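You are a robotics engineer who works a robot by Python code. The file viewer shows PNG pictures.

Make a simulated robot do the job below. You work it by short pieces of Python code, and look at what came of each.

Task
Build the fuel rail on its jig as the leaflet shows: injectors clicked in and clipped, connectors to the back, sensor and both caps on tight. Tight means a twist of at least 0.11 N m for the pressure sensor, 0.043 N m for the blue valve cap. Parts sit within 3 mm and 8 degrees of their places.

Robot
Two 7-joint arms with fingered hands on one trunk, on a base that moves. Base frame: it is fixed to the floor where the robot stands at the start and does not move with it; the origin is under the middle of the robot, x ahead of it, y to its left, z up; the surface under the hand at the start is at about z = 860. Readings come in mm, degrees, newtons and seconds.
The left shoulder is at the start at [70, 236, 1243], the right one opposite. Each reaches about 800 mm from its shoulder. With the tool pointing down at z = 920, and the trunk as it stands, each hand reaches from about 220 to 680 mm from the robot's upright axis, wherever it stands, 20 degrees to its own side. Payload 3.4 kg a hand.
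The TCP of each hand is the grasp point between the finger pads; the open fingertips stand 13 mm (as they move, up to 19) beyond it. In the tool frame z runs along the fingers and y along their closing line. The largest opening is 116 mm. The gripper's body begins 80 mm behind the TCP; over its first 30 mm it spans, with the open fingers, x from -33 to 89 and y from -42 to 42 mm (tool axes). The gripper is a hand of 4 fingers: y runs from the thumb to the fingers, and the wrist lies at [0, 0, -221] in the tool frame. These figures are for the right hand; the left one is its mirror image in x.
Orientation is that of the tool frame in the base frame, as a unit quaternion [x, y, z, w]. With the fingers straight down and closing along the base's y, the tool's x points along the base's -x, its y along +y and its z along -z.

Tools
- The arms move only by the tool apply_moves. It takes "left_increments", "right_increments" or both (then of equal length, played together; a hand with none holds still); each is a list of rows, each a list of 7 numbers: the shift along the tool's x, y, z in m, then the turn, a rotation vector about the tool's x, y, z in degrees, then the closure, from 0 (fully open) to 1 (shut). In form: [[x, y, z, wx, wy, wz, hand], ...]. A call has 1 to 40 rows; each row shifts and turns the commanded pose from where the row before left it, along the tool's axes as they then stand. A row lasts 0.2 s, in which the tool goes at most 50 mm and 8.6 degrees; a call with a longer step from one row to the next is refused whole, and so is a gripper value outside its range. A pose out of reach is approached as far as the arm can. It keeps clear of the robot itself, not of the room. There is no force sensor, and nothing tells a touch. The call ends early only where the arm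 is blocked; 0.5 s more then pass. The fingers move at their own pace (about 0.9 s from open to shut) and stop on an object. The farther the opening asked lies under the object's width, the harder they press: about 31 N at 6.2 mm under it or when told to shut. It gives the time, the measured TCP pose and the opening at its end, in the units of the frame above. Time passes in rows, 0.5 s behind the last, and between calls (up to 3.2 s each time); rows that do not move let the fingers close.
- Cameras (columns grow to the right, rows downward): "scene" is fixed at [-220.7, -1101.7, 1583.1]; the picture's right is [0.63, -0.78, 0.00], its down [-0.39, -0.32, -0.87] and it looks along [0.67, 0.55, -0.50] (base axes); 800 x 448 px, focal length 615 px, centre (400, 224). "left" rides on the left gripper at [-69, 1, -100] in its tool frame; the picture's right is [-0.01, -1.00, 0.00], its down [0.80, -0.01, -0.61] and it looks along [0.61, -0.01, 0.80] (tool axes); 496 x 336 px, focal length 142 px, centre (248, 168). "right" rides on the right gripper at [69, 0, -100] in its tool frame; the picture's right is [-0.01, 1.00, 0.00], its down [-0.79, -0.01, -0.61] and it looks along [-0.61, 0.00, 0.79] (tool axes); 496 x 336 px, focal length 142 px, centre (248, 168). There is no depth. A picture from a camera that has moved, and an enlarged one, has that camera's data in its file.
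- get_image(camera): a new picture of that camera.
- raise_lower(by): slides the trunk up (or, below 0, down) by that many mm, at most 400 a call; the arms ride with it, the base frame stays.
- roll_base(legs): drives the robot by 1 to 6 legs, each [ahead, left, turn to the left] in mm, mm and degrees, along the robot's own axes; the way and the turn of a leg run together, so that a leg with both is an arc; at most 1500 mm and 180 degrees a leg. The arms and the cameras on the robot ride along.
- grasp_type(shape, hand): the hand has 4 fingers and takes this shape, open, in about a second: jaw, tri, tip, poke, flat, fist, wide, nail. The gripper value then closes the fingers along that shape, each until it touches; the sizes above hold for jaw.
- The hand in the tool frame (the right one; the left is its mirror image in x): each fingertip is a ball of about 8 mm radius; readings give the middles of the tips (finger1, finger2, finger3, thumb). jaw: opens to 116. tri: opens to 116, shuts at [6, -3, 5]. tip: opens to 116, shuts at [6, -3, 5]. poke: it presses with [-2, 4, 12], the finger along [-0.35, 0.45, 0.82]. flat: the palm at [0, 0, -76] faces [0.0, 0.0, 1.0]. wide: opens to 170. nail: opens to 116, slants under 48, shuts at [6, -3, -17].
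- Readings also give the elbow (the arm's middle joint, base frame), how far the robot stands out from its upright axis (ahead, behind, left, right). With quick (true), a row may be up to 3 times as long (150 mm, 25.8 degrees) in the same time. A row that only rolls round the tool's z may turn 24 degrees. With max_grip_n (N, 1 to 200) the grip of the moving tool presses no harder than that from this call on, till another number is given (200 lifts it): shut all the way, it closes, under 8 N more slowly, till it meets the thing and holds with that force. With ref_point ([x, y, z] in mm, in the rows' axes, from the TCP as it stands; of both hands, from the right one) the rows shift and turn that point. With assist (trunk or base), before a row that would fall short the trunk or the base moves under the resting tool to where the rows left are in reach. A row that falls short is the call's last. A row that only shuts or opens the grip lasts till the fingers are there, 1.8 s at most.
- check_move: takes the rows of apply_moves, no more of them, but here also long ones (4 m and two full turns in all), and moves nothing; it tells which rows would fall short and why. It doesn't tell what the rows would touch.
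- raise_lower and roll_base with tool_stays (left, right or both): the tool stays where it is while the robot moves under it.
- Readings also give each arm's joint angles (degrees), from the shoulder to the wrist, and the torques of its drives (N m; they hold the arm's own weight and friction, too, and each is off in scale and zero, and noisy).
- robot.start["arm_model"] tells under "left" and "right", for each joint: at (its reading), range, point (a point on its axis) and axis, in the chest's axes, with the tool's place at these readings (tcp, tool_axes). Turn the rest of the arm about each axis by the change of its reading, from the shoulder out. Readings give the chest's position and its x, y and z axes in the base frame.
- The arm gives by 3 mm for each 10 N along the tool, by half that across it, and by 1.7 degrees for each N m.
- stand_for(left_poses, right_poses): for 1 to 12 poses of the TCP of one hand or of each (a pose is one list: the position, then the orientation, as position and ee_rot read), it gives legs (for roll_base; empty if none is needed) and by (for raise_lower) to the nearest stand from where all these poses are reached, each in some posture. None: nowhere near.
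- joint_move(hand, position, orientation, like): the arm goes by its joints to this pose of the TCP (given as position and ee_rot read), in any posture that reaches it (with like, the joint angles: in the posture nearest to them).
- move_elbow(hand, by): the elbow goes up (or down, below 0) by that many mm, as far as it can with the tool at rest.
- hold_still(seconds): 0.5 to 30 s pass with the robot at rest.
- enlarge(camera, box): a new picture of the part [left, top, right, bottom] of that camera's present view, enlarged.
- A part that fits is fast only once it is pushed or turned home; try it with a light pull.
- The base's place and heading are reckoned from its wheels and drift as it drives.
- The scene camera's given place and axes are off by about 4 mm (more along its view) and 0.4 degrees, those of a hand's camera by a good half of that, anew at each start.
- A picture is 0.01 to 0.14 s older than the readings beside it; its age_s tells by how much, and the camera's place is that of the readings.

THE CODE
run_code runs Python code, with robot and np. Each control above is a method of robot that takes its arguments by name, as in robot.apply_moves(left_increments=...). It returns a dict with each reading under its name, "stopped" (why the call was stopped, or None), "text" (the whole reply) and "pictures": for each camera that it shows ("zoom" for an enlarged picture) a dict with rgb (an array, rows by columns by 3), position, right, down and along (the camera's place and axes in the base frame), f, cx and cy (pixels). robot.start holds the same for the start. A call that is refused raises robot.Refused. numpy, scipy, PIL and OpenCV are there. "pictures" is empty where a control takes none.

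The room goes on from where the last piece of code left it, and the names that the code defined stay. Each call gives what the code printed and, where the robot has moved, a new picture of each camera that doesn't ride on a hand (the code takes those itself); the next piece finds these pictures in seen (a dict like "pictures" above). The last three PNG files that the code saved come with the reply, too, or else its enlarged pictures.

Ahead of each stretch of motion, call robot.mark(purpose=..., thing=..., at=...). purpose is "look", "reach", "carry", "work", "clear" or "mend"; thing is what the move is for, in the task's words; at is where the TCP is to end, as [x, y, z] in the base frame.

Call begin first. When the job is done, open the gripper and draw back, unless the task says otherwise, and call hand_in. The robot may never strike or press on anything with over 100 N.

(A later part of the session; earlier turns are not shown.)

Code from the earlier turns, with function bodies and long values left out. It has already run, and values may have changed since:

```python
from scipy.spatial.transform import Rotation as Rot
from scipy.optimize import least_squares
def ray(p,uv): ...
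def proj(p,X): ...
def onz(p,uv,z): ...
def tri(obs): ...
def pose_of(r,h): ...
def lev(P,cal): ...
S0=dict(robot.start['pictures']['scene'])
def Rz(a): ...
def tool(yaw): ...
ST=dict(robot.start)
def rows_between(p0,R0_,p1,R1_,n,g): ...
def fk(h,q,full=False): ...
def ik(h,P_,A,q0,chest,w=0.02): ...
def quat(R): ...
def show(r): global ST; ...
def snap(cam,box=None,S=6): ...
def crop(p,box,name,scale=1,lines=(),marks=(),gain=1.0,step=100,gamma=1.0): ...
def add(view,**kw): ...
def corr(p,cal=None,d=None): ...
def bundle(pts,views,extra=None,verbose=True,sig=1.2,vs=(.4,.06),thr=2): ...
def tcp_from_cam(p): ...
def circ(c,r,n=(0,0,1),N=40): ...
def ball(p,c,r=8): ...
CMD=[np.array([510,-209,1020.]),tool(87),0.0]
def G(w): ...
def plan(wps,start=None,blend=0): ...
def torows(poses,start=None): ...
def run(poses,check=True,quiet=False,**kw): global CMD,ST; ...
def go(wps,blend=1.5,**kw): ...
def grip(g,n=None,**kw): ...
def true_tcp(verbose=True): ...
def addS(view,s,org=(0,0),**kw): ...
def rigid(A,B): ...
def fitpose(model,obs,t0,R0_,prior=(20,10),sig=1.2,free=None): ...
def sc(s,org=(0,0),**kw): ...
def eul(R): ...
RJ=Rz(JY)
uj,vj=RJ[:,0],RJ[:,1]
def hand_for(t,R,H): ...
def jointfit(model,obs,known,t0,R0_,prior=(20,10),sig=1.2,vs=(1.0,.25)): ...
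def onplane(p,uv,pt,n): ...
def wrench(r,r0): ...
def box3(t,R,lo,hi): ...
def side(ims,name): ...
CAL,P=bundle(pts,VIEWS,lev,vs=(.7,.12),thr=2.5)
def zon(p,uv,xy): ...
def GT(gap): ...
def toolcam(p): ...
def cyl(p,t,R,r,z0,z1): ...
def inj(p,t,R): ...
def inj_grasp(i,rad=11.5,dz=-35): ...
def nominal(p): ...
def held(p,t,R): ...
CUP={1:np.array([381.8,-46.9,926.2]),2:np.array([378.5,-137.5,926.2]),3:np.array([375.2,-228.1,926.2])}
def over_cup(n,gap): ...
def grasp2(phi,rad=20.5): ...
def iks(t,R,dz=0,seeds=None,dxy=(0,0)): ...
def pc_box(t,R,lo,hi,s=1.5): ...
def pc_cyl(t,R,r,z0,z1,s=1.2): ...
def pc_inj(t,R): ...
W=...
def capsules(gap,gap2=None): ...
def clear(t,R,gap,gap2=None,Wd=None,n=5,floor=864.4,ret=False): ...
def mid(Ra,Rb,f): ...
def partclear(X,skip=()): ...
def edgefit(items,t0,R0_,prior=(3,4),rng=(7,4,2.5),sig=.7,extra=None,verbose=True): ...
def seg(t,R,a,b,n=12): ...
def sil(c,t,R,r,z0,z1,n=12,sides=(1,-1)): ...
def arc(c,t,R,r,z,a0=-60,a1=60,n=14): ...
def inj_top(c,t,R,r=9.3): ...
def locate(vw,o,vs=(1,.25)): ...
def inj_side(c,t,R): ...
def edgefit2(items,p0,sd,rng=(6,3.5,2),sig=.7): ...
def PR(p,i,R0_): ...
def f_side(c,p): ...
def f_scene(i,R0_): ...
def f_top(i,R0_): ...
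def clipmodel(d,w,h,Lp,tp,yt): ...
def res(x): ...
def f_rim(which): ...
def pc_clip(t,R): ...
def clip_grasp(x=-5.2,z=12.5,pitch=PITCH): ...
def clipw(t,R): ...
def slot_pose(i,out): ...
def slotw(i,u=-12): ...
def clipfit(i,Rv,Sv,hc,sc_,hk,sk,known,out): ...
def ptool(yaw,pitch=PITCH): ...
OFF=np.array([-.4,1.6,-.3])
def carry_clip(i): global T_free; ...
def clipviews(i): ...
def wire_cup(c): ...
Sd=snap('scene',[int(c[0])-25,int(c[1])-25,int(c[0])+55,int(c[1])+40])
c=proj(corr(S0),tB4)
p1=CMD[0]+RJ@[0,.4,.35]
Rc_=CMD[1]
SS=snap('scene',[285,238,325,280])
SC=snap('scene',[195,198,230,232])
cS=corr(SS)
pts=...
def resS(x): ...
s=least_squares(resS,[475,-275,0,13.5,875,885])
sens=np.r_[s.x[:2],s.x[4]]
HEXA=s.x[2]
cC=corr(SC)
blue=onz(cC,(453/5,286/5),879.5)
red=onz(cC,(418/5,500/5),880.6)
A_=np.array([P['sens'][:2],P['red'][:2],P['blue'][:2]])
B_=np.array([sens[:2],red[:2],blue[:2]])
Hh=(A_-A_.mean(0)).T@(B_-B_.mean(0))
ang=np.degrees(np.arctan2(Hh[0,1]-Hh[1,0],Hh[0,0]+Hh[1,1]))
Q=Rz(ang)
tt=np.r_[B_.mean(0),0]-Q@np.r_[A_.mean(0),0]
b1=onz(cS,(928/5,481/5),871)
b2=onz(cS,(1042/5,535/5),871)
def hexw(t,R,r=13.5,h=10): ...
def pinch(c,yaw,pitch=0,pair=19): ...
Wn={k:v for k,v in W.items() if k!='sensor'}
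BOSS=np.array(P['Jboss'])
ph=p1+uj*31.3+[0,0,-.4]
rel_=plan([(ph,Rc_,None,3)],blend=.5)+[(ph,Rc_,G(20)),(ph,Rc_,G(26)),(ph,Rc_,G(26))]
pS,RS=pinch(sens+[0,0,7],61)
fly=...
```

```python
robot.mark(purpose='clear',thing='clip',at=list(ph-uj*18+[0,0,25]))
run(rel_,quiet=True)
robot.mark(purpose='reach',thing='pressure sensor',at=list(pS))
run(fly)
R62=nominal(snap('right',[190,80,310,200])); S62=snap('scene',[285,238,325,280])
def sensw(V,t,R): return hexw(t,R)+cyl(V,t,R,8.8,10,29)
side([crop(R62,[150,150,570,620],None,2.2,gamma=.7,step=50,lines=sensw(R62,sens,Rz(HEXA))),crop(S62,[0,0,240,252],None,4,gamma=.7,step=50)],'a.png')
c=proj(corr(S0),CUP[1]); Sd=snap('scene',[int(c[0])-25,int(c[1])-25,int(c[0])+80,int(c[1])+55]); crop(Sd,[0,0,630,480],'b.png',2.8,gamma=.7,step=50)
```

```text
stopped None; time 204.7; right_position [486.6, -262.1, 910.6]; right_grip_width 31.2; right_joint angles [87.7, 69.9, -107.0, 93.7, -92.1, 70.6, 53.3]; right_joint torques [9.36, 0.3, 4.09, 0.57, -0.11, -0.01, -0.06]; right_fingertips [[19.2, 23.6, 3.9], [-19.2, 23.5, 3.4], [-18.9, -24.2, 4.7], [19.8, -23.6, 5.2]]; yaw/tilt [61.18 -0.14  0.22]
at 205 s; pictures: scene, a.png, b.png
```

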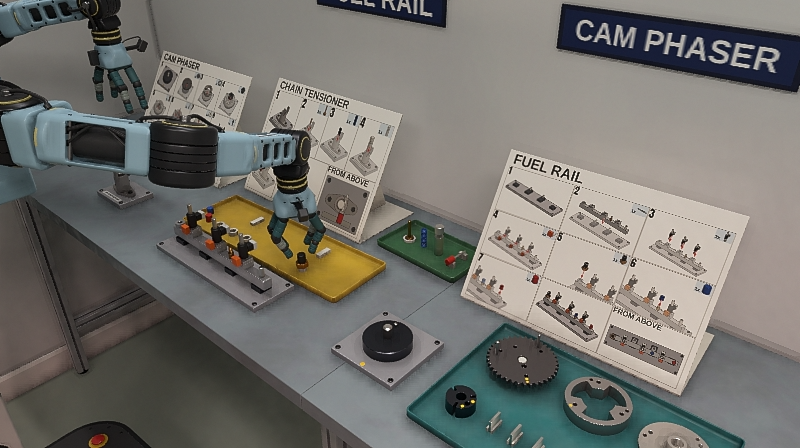

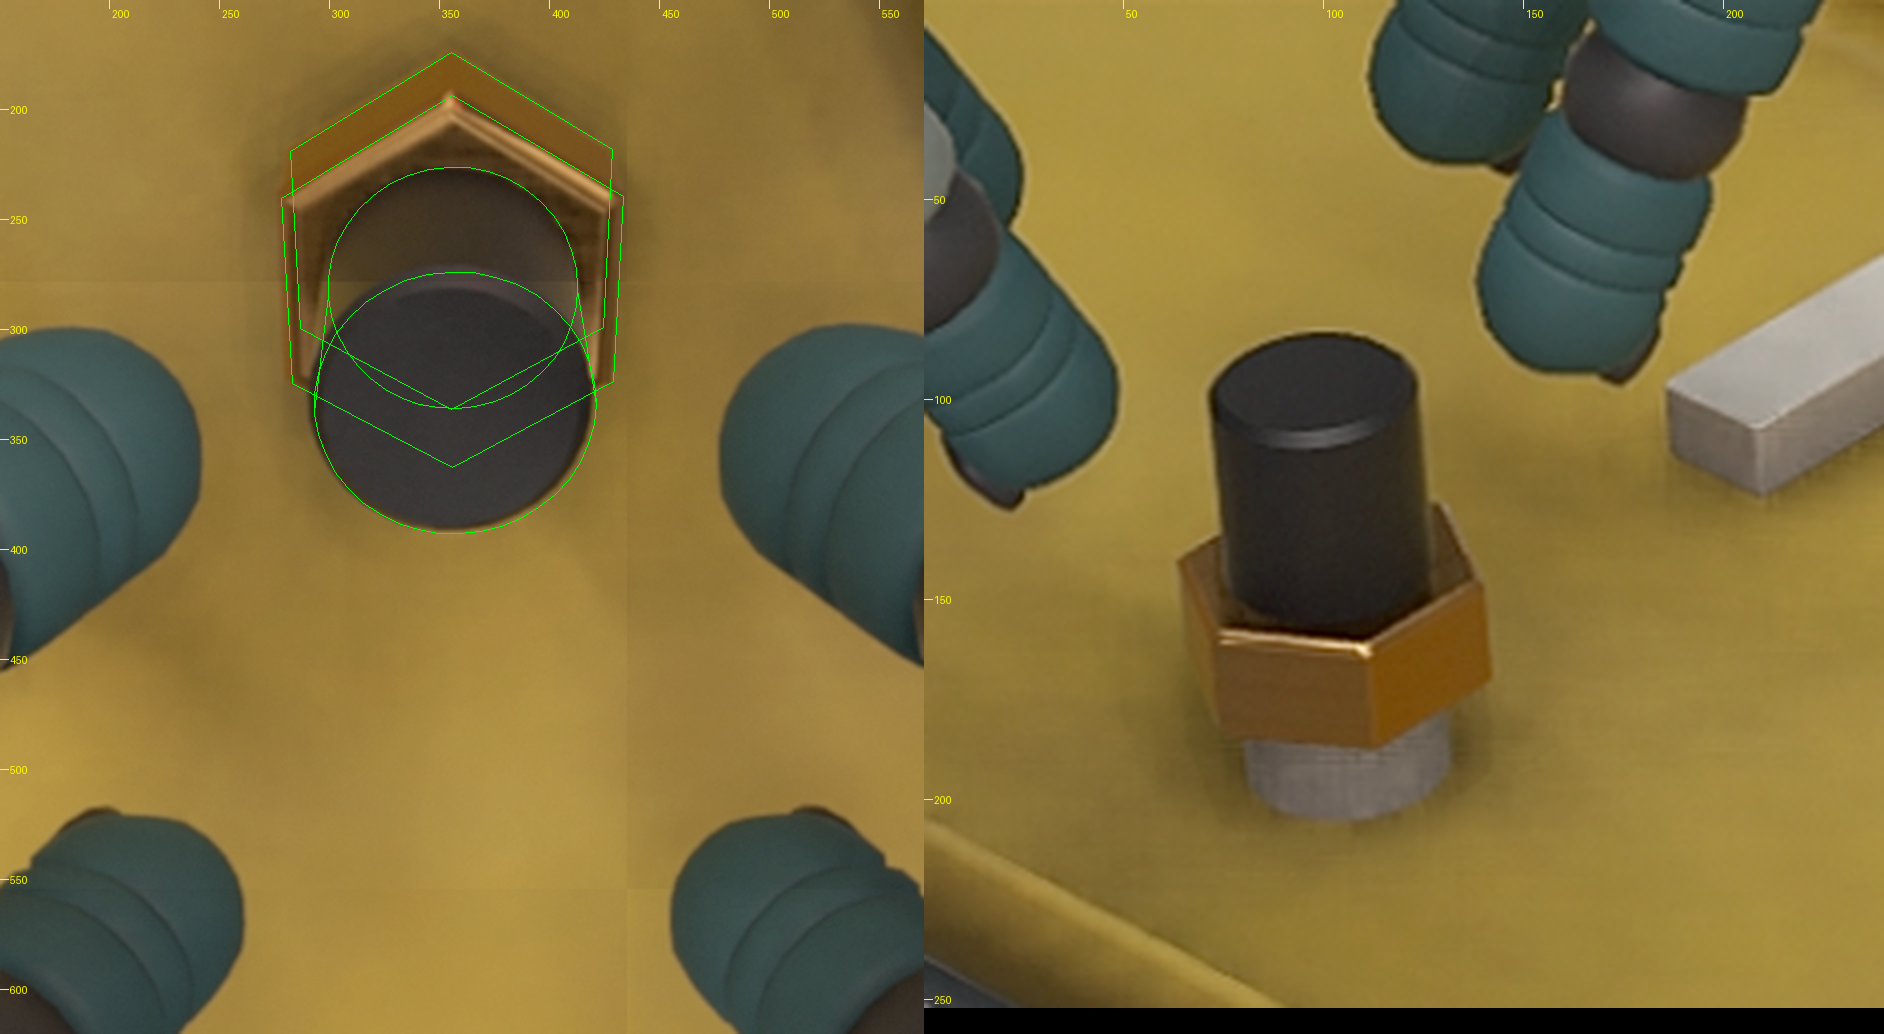

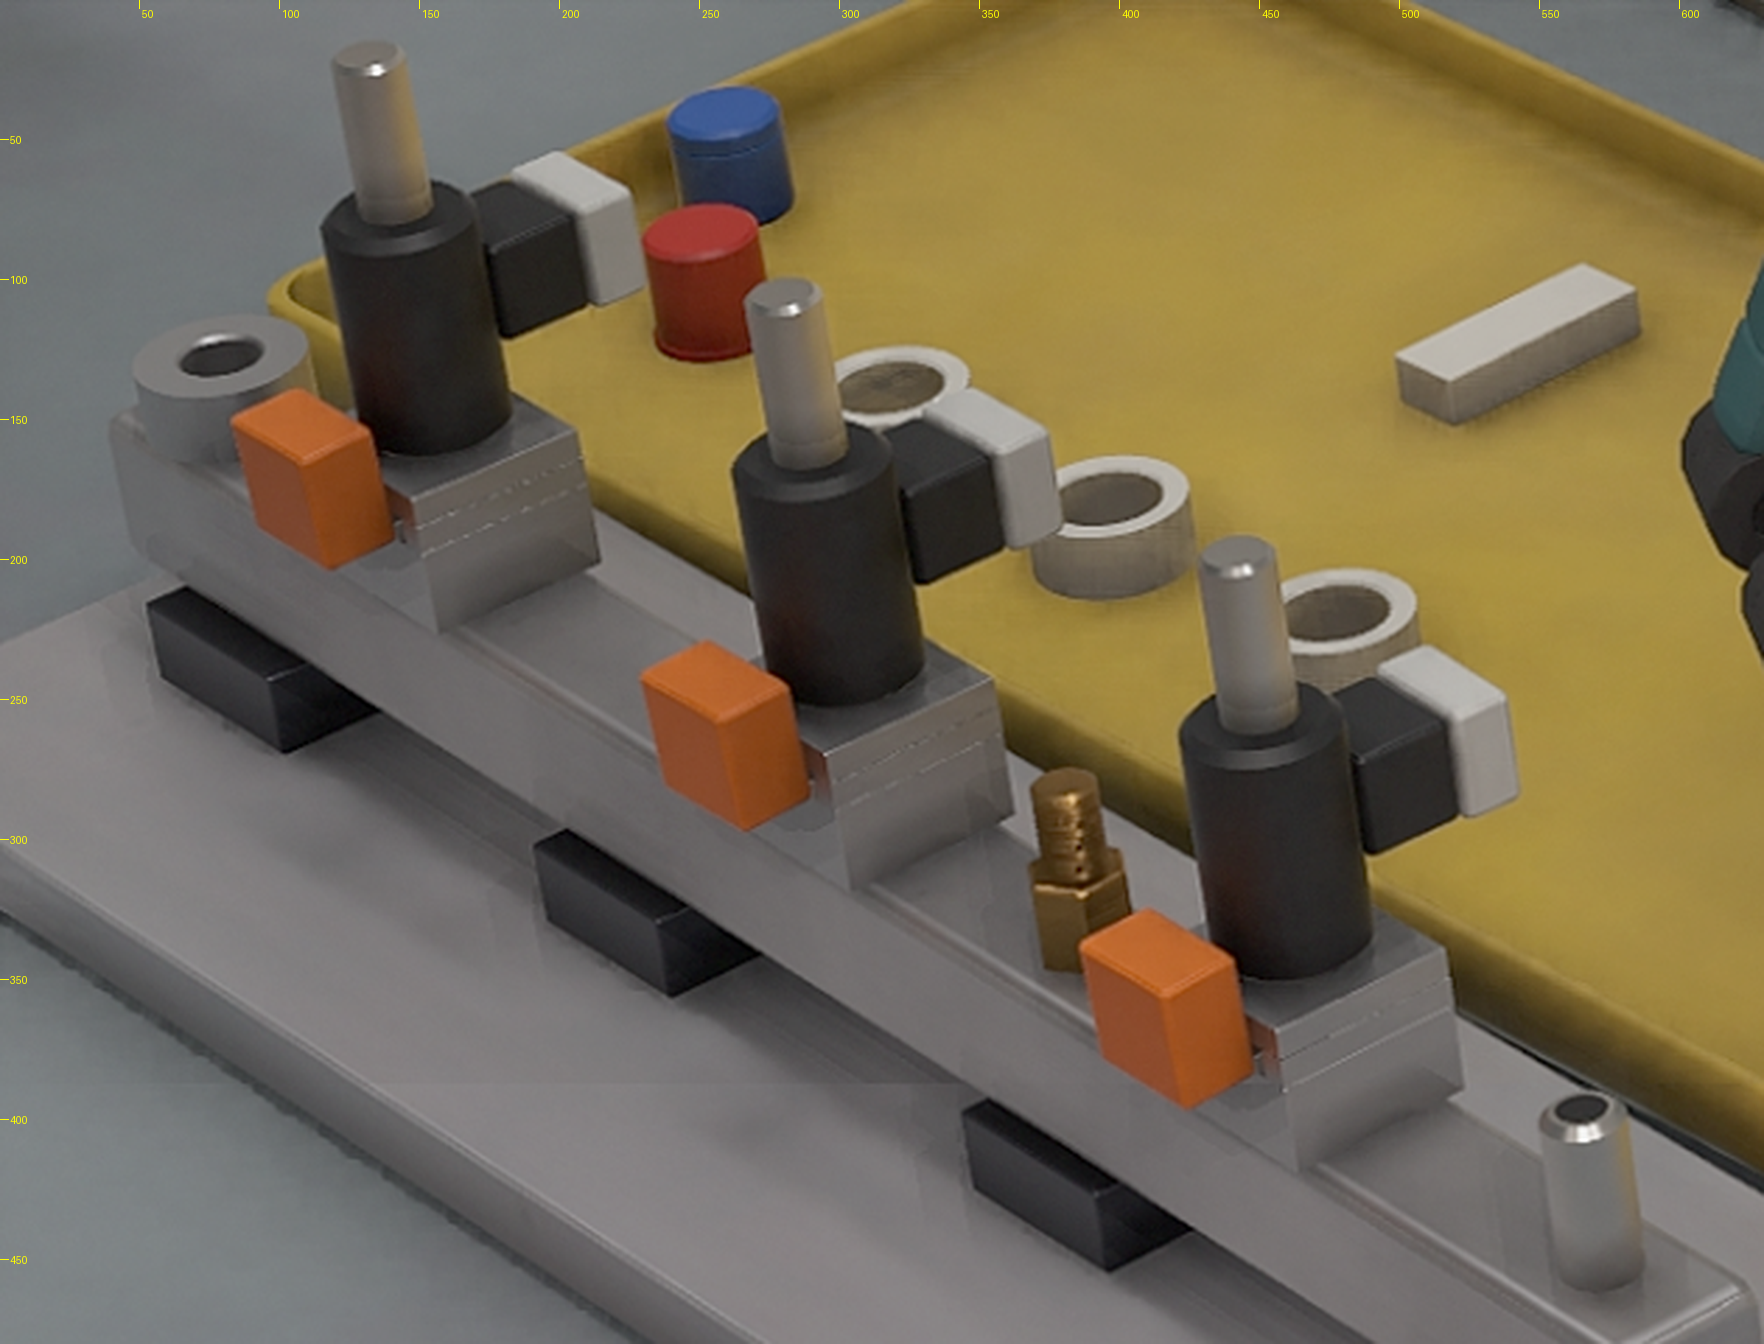

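```python
pS2=pS+RS@[0.2,-.3,0]+[0,0,.3]
go([(pS2+[0,0,5]-OFF,RS,G(31),10),(pS2-OFF,RS,G(31),4)],blend=1,quiet=True)
grip(1.0,12); run([(CMD[0],CMD[1],1.0)]*2,check=False,quiet=True)
robot.mark(purpose='carry',thing='pressure sensor',at=list(pinch(BOSS+[0,0,12],150)[0]))
go([(pS2+[0,0,14]-OFF,RS,None,5),(pS2+[0,0,36]-OFF,RS,None,14)],blend=1)
sens2=sens+[0,0,36]
R63=nominal(snap('right',[190,80,310,200])); c=proj(corr(S0),sens2); S63=snap('scene',[int(c[0])-22,int(c[1])-24,int(c[0])+22,int(c[1])+20])
side([crop(R63,[200,200,520,560],None,2.8,gamma=.7,step=50,lines=sensw(R63,sens2,Rz(HEXA))),crop(S63,[30,30,234,234],None,5,gamma=.7,step=50,lines=sensw(S63,sens2,Rz(HEXA)))],'a.png')
```

```text
stopped None; time 207.1; right_position [487.0, -262.1, 886.8]; right_grip_width 17.7; right_joint angles [84.7, 68.3, -107.7, 91.5, -92.7, 67.1, 53.0]; right_joint torques [9.42, 0.84, 3.88, 0.43, -0.05, -0.02, -0.09]; right_fingertips [[18.9, 21.3, 5.3], [-18.6, 10.9, 3.6], [-18.2, -7.6, 5.0], [18.4, -21.2, 5.0]]; yaw/tilt [61.18 -0.14  0.22]
stopped None; time 209.6; right_position [486.6, -262.5, 921.2]; right_grip_width 14.9; right_joint angles [87.9, 70.6, -105.5, 94.5, -92.1, 72.4, 53.3]; right_joint torques [9.91, -0.18, 4.4, 0.1, 0.0, 0.03, -0.13]; right_fingertips [[18.8, 20.4, 3.9], [-18.6, 7.4, 3.5], [-18.8, -4.5, 4.8], [19.3, -17.9, 4.3]]; yaw/tilt [61.18 -0.14  0.22]
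at 210 s; pictures: scene, a.png
```

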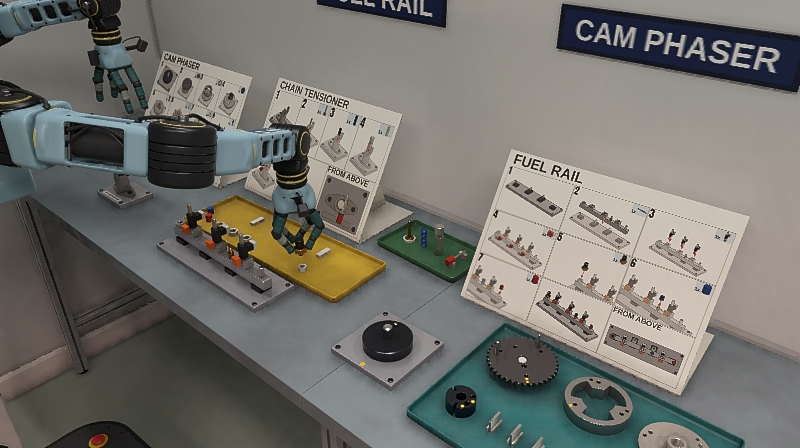

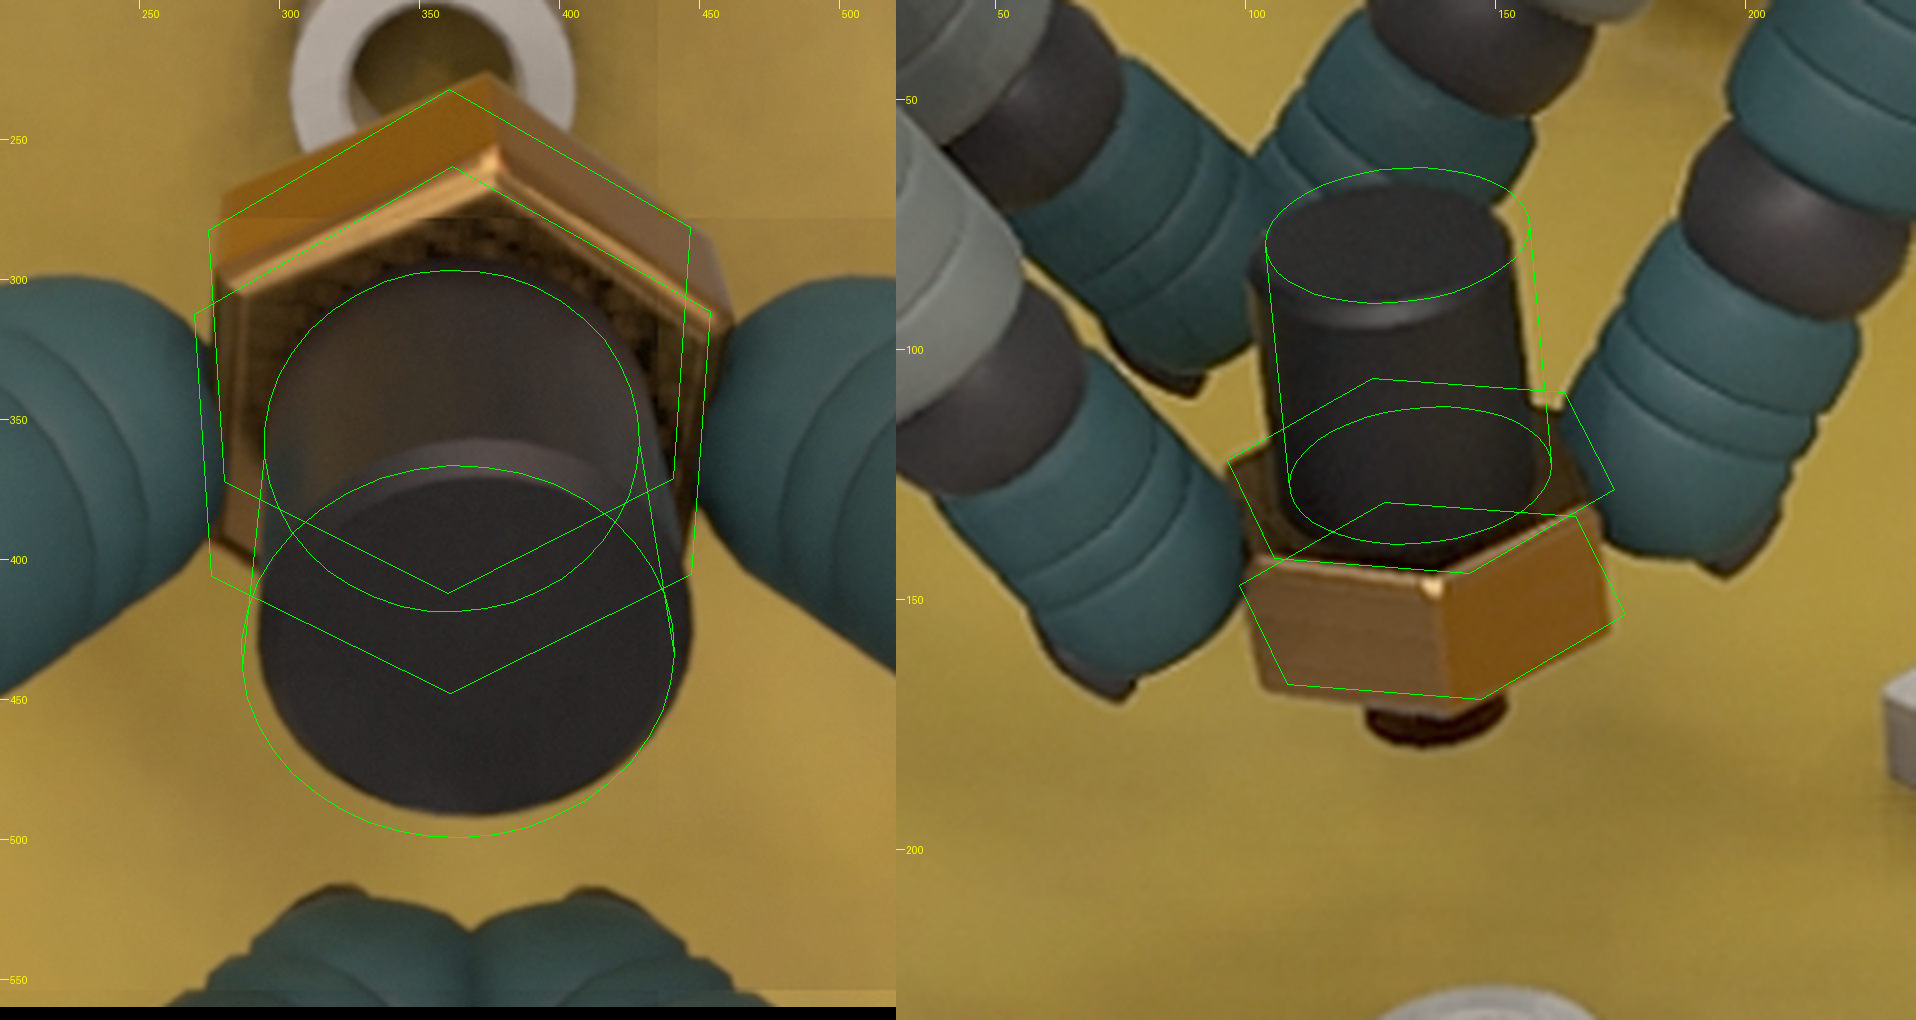

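```python
def sens_edges(kind):
    def fn(c,p):
        t=p[:3]; R=Rot.from_rotvec(np.radians([p[3],p[4],0])).as_matrix()@Rz(p[5]); rc,ht,L,rh=p[6],p[7],p[8],p[9]
        hc=lambda j,z:[rh*np.cos(np.radians(60*j)),rh*np.sin(np.radians(60*j)),z]
        o=R.T@(c['position']-t); vis=[j for j in range(6) if np.dot([np.cos(np.radians(60*j+30)),np.sin(np.radians(60*j+30))],o[:2])>.45*np.hypot(*o[:2])]
        out=[seg(t,R,.85*np.array(hc(j,0))+.15*np.array(hc(j+1,0)),.15*np.array(hc(j,0))+.85*np.array(hc(j+1,0))) for j in vis]
        if kind=='hand': out+=[arc(c,t,R,rc-.8,ht,125,235),arc(c,t,R,rc,ht-1,70,105),arc(c,t,R,rc,ht-1,-105,-70),arc(c,t,R,rc-1,ht,-40,40)]
        else: out+=sil(c,t,R,rc,16,26)+[arc(c,t,R,rc-1,ht,-50,50),arc(c,t,R,4.85,-L,-60,60)]
        return out
    return fn
pz=np.r_[sens2+[-.6,-.3,-.8],0,0,HEXA-5,8.8,29,8,13.6]
pf,e=edgefit2([(R63,sens_edges('hand')),(S63,sens_edges('scene'))],pz,[2,2,2,3,3,4,.3,.5,2,.3],rng=(8,4,2)); print(pf,e)
side([crop(R63,[200,200,520,560],None,2.8,gamma=.7,step=50,lines=sens_edges('hand')(corr(R63),pf)),crop(S63,[30,30,234,234],None,5,gamma=.7,step=50,lines=sens_edges('scene')(corr(S63),pf))],'a.png')
def poseof(p): return p[:3].copy(),Rot.from_rotvec(np.radians([p[3],p[4],0])).as_matrix()@Rz(p[5])
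H,(tp,tR)=held(R63,*poseof(pf)); print(H)
```

```text
resid [0.2, -0.2, -0.4, 0.1, -0.0, 0.1]
  resid [-0.4, 0.6, 1.8, -0.2, -0.2, -0.1]
[ 477.04 -275.94  909.63   -0.69   -1.79   -5.57    9.18   26.98    9.01   15.34] [0.14 0.18 0.16 0.42 0.31 0.53 0.03 0.2  0.31 0.23]
(array([17.14,  0.32, 11.96]), array([[-0.4 , -0.92,  0.  ],
       [-0.92,  0.4 ,  0.03],
       [-0.03,  0.01, -1.  ]]))
at 210 s; pictures: a.png
```

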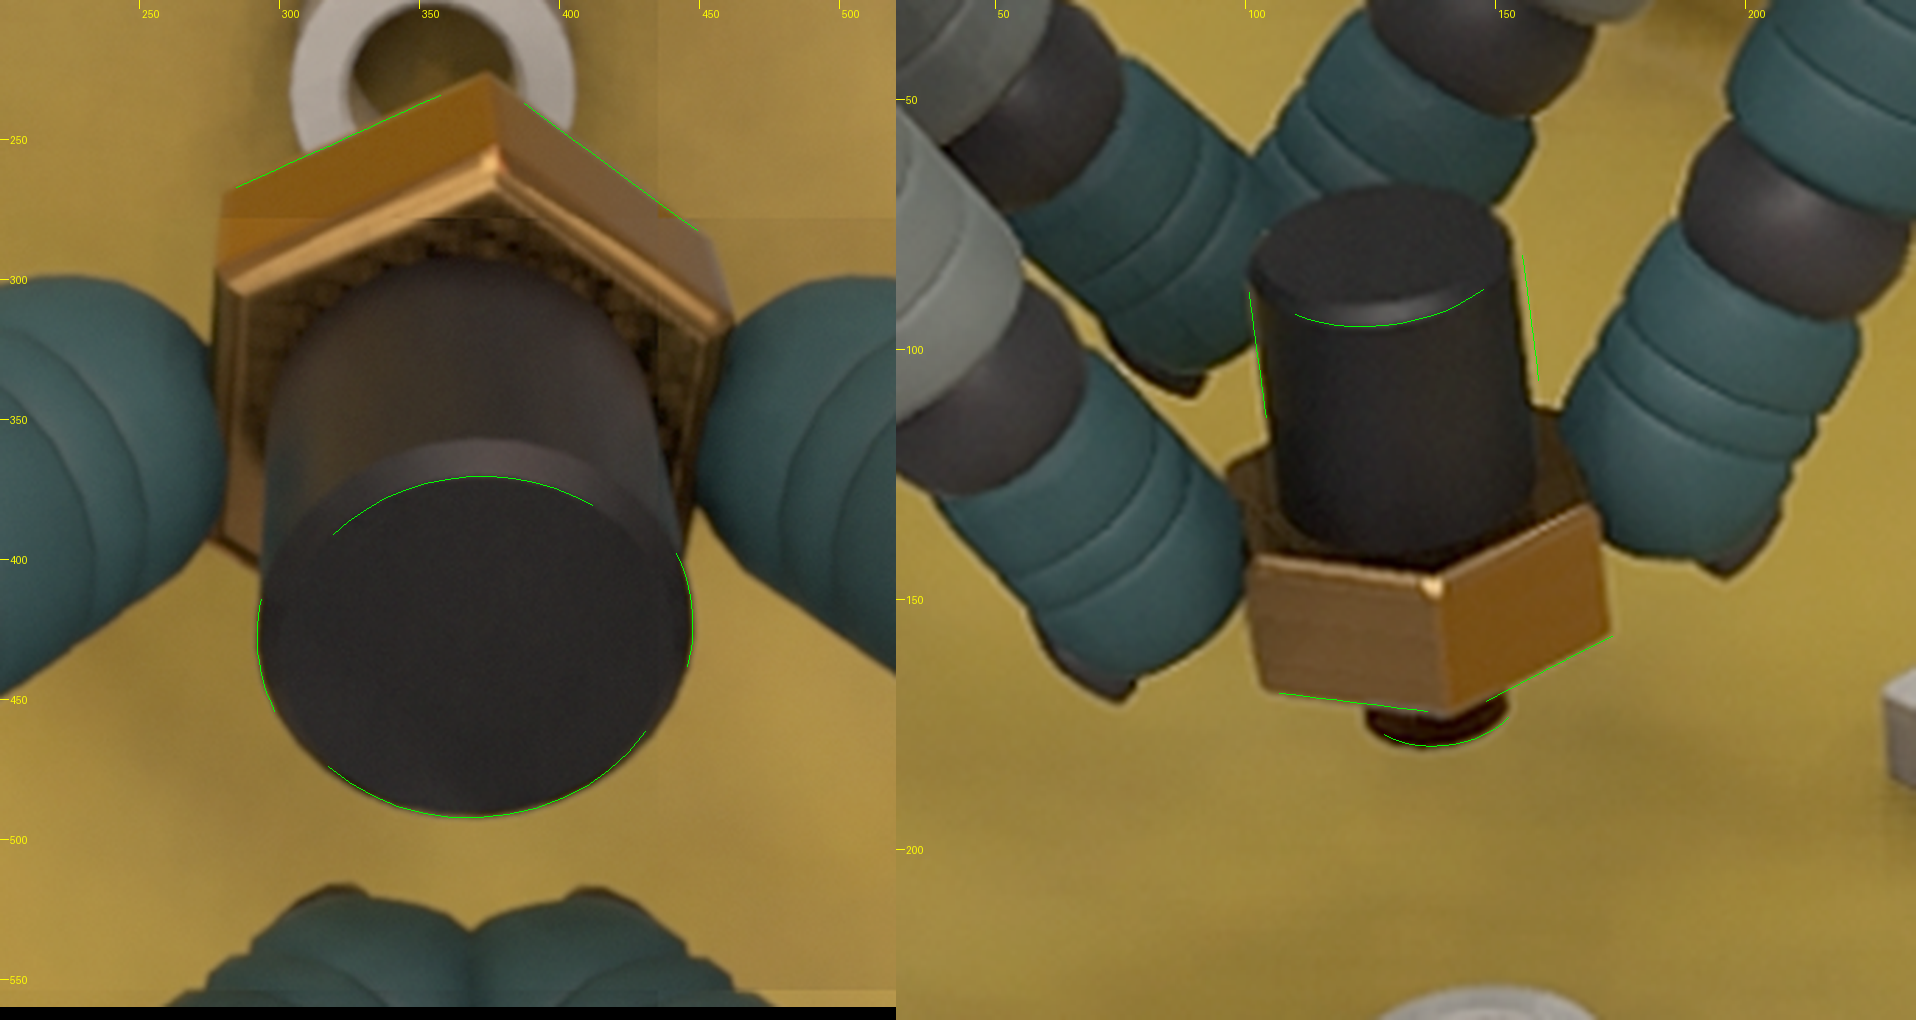

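```python
SENS={f'b{j}':(13.6*np.cos(np.radians(60*j)),13.6*np.sin(np.radians(60*j)),0.3) for j in range(6)}
SENS.update({f't{j}':(13.6*np.cos(np.radians(60*j)),13.6*np.sin(np.radians(60*j)),9.6) for j in range(6)}); SENS['top']=(0,0,29)
hk=sc(2.8,(200,200),b4=(487,71),b5=(223,196),b3=(710,237),t4=(497,147),t5=(217,268),t3=(735,322),t0=(208,540),top=(474,650))
sk=sc(5,(30-896/5,30),b3=(1266,688),b4=(1449,718),b5=(1612,632),t2=(1226,467),t3=(1252,558),t4=(1435,583),t5=(1590,510),top=(1379,243))
t_,R_=jointfit(SENS,[(R63,hk),(S63,sk)],[(R63,{})],sens2,Rz(-4),prior=(3,3,3,3,3,4),vs=(1,.3)); print(t_,eul(R_))
H,(tp,tR)=held(R63,t_,R_); print(H, tp-CMD[0])
side([crop(R63,[200,200,520,560],None,2.8,gamma=.7,step=50,lines=sensw(R63,t_,R_)),crop(S63,[30,30,234,234],None,5,gamma=.7,step=50,lines=sensw(S63,t_,R_)+cyl(S63,t_,R_,4.85,-9,0))],'a.png')
```

```text
fit rms px 0.94 {}
 cam delta [-0.31  0.37 -0.05  0.    0.07  0.  ]
[ 475.29 -277.24  910.04] [-5.13 -0.4  -0.9 ]
(array([19.24,  0.64, 11.47]), array([[-0.4 , -0.91, -0.01],
       [-0.91,  0.4 ,  0.01],
       [-0.01,  0.02, -1.  ]])) [-0.99  1.59 -0.47]
at 210 s; pictures: a.png
```

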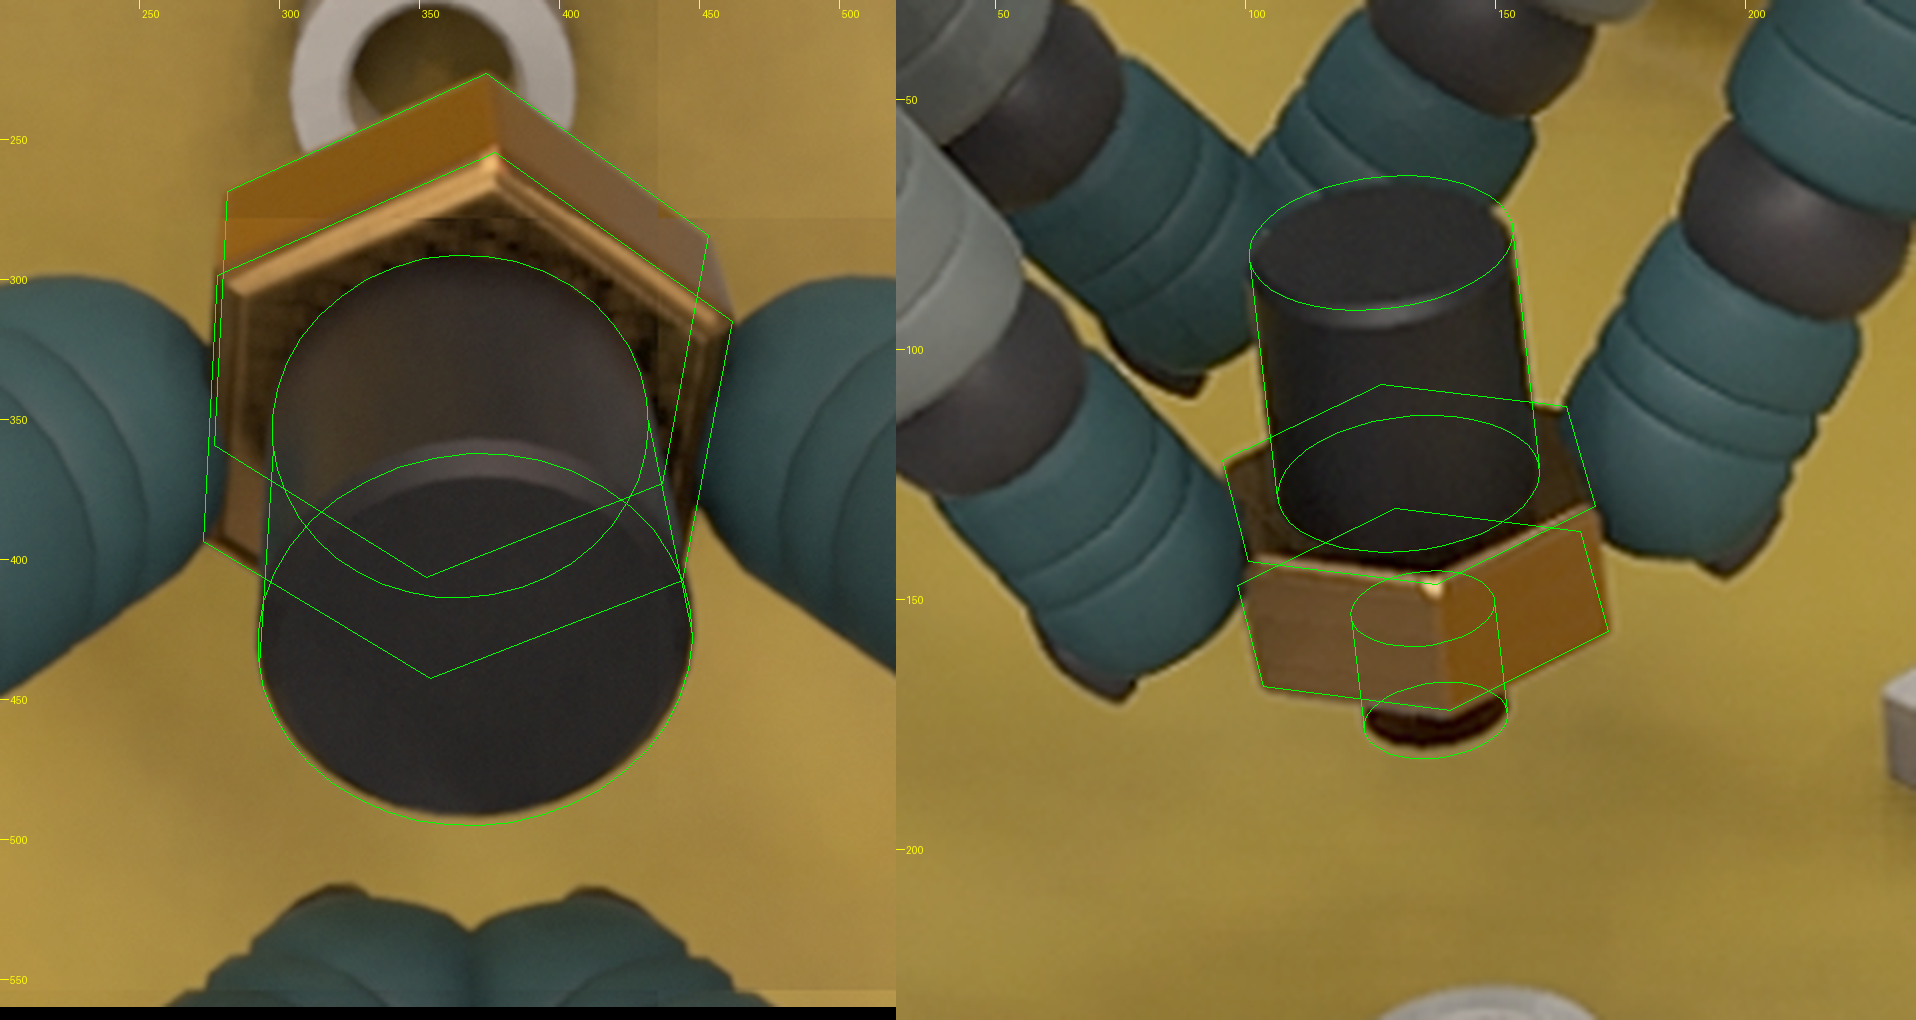

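```python
W.pop('sensor',None)
def pc_sens(t,R): return np.vstack([pc_cyl(t,R,13.6,0,10),pc_cyl(t,R,8.8,10,29),pc_cyl(t,R,4.85,-8,0)])
def upright(H,c,yaw):
    """hand pose that holds the part's origin at c with its axis vertical, hand at about this yaw"""
    R0_=tool(yaw); a=R0_@H[1][:,2]; ax=np.cross(a,[0,0,1]); R=Rot.from_rotvec(ax).as_matrix()@R0_
    return np.array(c,float)-R@H[0],R
pB,RBo=upright(H,BOSS+[0,0,36],150); print(pB,eul(RBo))
ps=plan([((482,-215,965),tool(72),None,26,8),((455,-40,985),tool(128),None,32,8),(pB+[10,4,20]-OFF,RBo,None,26,8),(pB-OFF,RBo,None,10)],blend=2)
print([clear(a+OFF,b,22,-4,n=1)[0] for a,b,c in ps]); print([partclear(pc_sens(a+OFF+b@H[0],b@H[1])) for a,b,c in ps])
assert min(clear(a+OFF,b,22,-4,n=1)[0][0] for a,b,c in ps)>8
run(ps); T_free=ST['right_joint torques']
R64=nominal(snap('right',[190,70,310,190])); c=proj(corr(S0),BOSS); S64=snap('scene',[int(c[0])-22,int(c[1])-32,int(c[0])+22,int(c[1])+12])
tS=pB+RBo@H[0]; RSn=RBo@H[1]
side([crop(R64,[200,180,520,580],None,2.6,gamma=.7,step=50,lines=sensw(R64,tS,RSn)+[circ(BOSS,11),circ(BOSS,5.5)]),crop(S64,[20,20,244,264],None,4.2,gamma=.7,step=50,lines=[circ(BOSS,11),circ(BOSS,5.5)])],'a.png')
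```

```text
[367.76  18.48 963.63] [ 30.    -1.03 179.63]
[(28.7, 'f1knuckle', 'inj3'), (30.7, 'f1knuckle', 'inj3'), (39.8, 'f1mid', 'inj3'), (43.8, 'f1mid', 'inj3'), (50.4, 'f1mid', 'inj3'), (44.1, 'f2knuckle', 'inj2'), (42.4, 'f1tip', 'inj2'), (42.1, 'f1tip', 'inj2'), (38.2, 'f2tip', 'inj1'), (33.0, 'f2tip', 'inj1'), (28.8, 'f2tip', 'inj1'), (26.0, 'f1tip', 'inj1'), (20.3, 'f1mid', 'inj1'), (19.2, 'f1mid', 'inj1'), (22.4, 'f1mid', 'inj1'), (20.6, 'f1mid', 'inj1'), (18.2, 'f1mid', 'inj1'), (17.5, 'f1mid', 'inj1')]
[(44.0, 'rim'), (53.3, 'rim'), (59.7, 'inj3'), (58.3, 'inj3'), (61.2, 'inj3'), (59.0, 'inj2'), (53.2, 'inj2'), (52.3, 'inj2'), (58.7, 'inj2'), (50.7, 'inj1'), (41.2, 'inj1'), (28.9, 'inj1'), (24.5, 'inj1'), (32.2, 'inj1'), (35.9, 'inj1'), (34.4, 'inj1'), (30.1, 'boss'), (27.7, 'boss')]
stopped None; time 213.7; right_position [369.2, 17.4, 963.9]; right_grip_width 13.6; right_joint angles [95.0, 42.8, -106.4, 126.7, -94.1, 77.9, 23.9]; right_joint torques [10.32, 0.0, 3.46, 0.43, -0.05, -0.11, -0.1]; right_fingertips [[18.7, 19.8, 3.4], [-18.6, 7.4, 3.5], [-18.8, -4.5, 4.8], [18.1, -18.4, 4.2]]; yaw/tilt [149.99   0.95  -0.46]
at 214 s; pictures: scene, a.png
```

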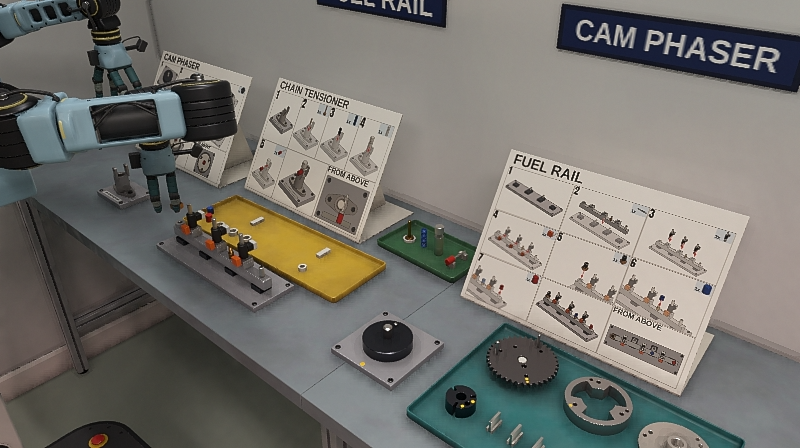

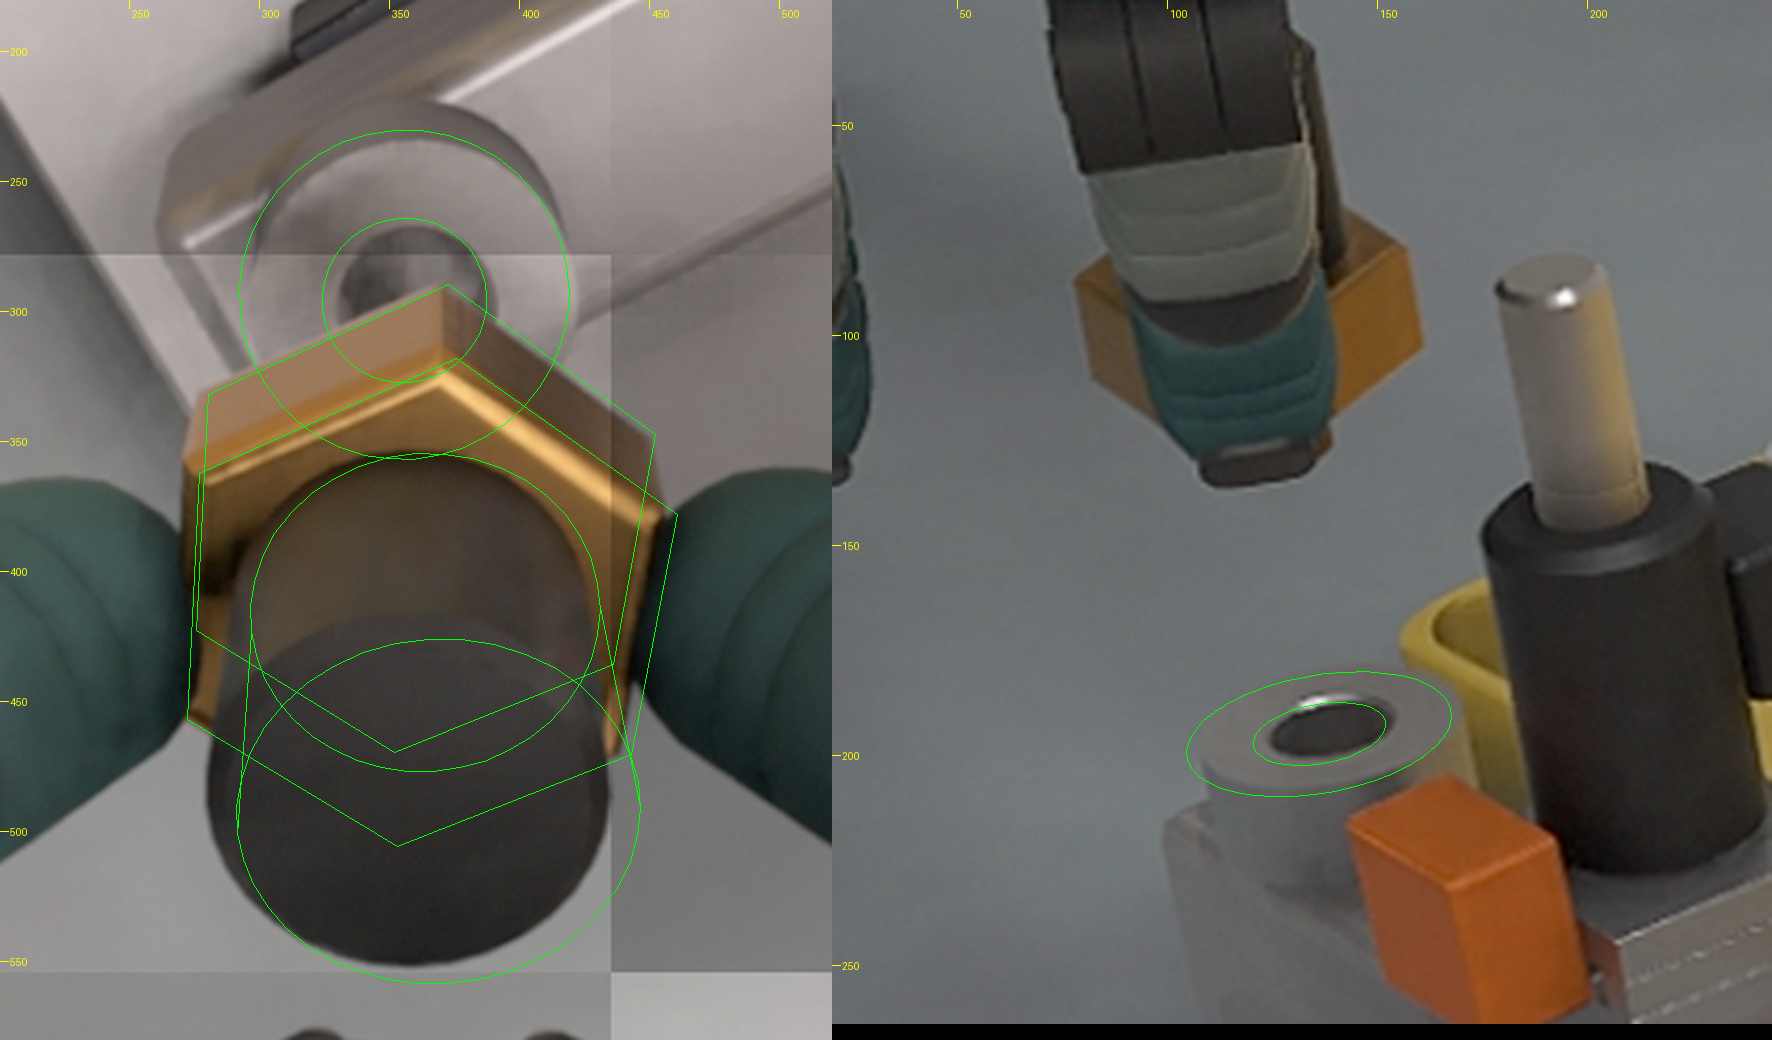

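```python
hk=sc(2.6,(200,180),b4=(441,283),b5=(201,392),b3=(652,437),t4=(443,357),t5=(183,460),t3=(662,510),t0=(186,718),t2=(613,755),top=(408,808))
sk=sc(4.2,(20-832/4.2,20),t1=(1074,280),b1=(1091,378),t4=(1408,247),b4=(1425,345),t5=(1348,207))
P['boss2']=onz(corr(S64),(20+(1332-832)/4.2,20+728/4.2),915.9); print(P['boss2'],BOSS)
t_,R_=jointfit(SENS,[(R64,hk),(S64,sk)],[(R64,{'boss2':(200+413/2.6,180+308/2.6)})],tS,RSn,prior=(3,3,3,3,3,4),vs=(1,.3)); print(t_,eul(R_),R_[:,2])
H,(tp,tR)=held(R64,t_,R_); print(H, tp-CMD[0], np.degrees(Rot.from_matrix(tR@CMD[1].T).as_rotvec()))
bh=onz(corr(R64),(200+413/2.6,180+308/2.6),915.9); print(bh,'tip',t_-8*R_[:,2])
side([crop(R64,[200,180,520,580],None,2.6,gamma=.7,step=50,lines=sensw(R64,t_,R_)+[circ(bh,11),circ(bh,5)]),crop(S64,[20,20,244,264],None,4.2,gamma=.7,step=50,lines=sensw(S64,t_,R_)+[circ(bh,11),circ(bh,5)])],'a.png')
```

```text
[385.24   8.45 915.9 ] [383.9    8.23 915.93]
fit rms px 1.52 {'t4': [-0.5, -2.9], 't0': [-4.6, -2.8], 't2': [2.6, -0.7], 't5': [-3.8, -1.9]}
 cam delta [ 1.68 -0.01 -0.14  0.13 -0.08 -0.14]
[385.74   9.05 951.22] [83.72  1.88 -0.97] [0.03 0.02 1.  ]
(array([18.65,  0.14, 11.7 ]), array([[-0.41, -0.91,  0.01],
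       [-0.91,  0.41, -0.02],
       [ 0.01, -0.02, -1.  ]])) [ 1.72  1.75 -0.81] [ 0.08 -0.15 -0.27]
[385.29   8.36 915.9 ] tip [385.48   8.92 943.23]
at 214 s; pictures: a.png
```

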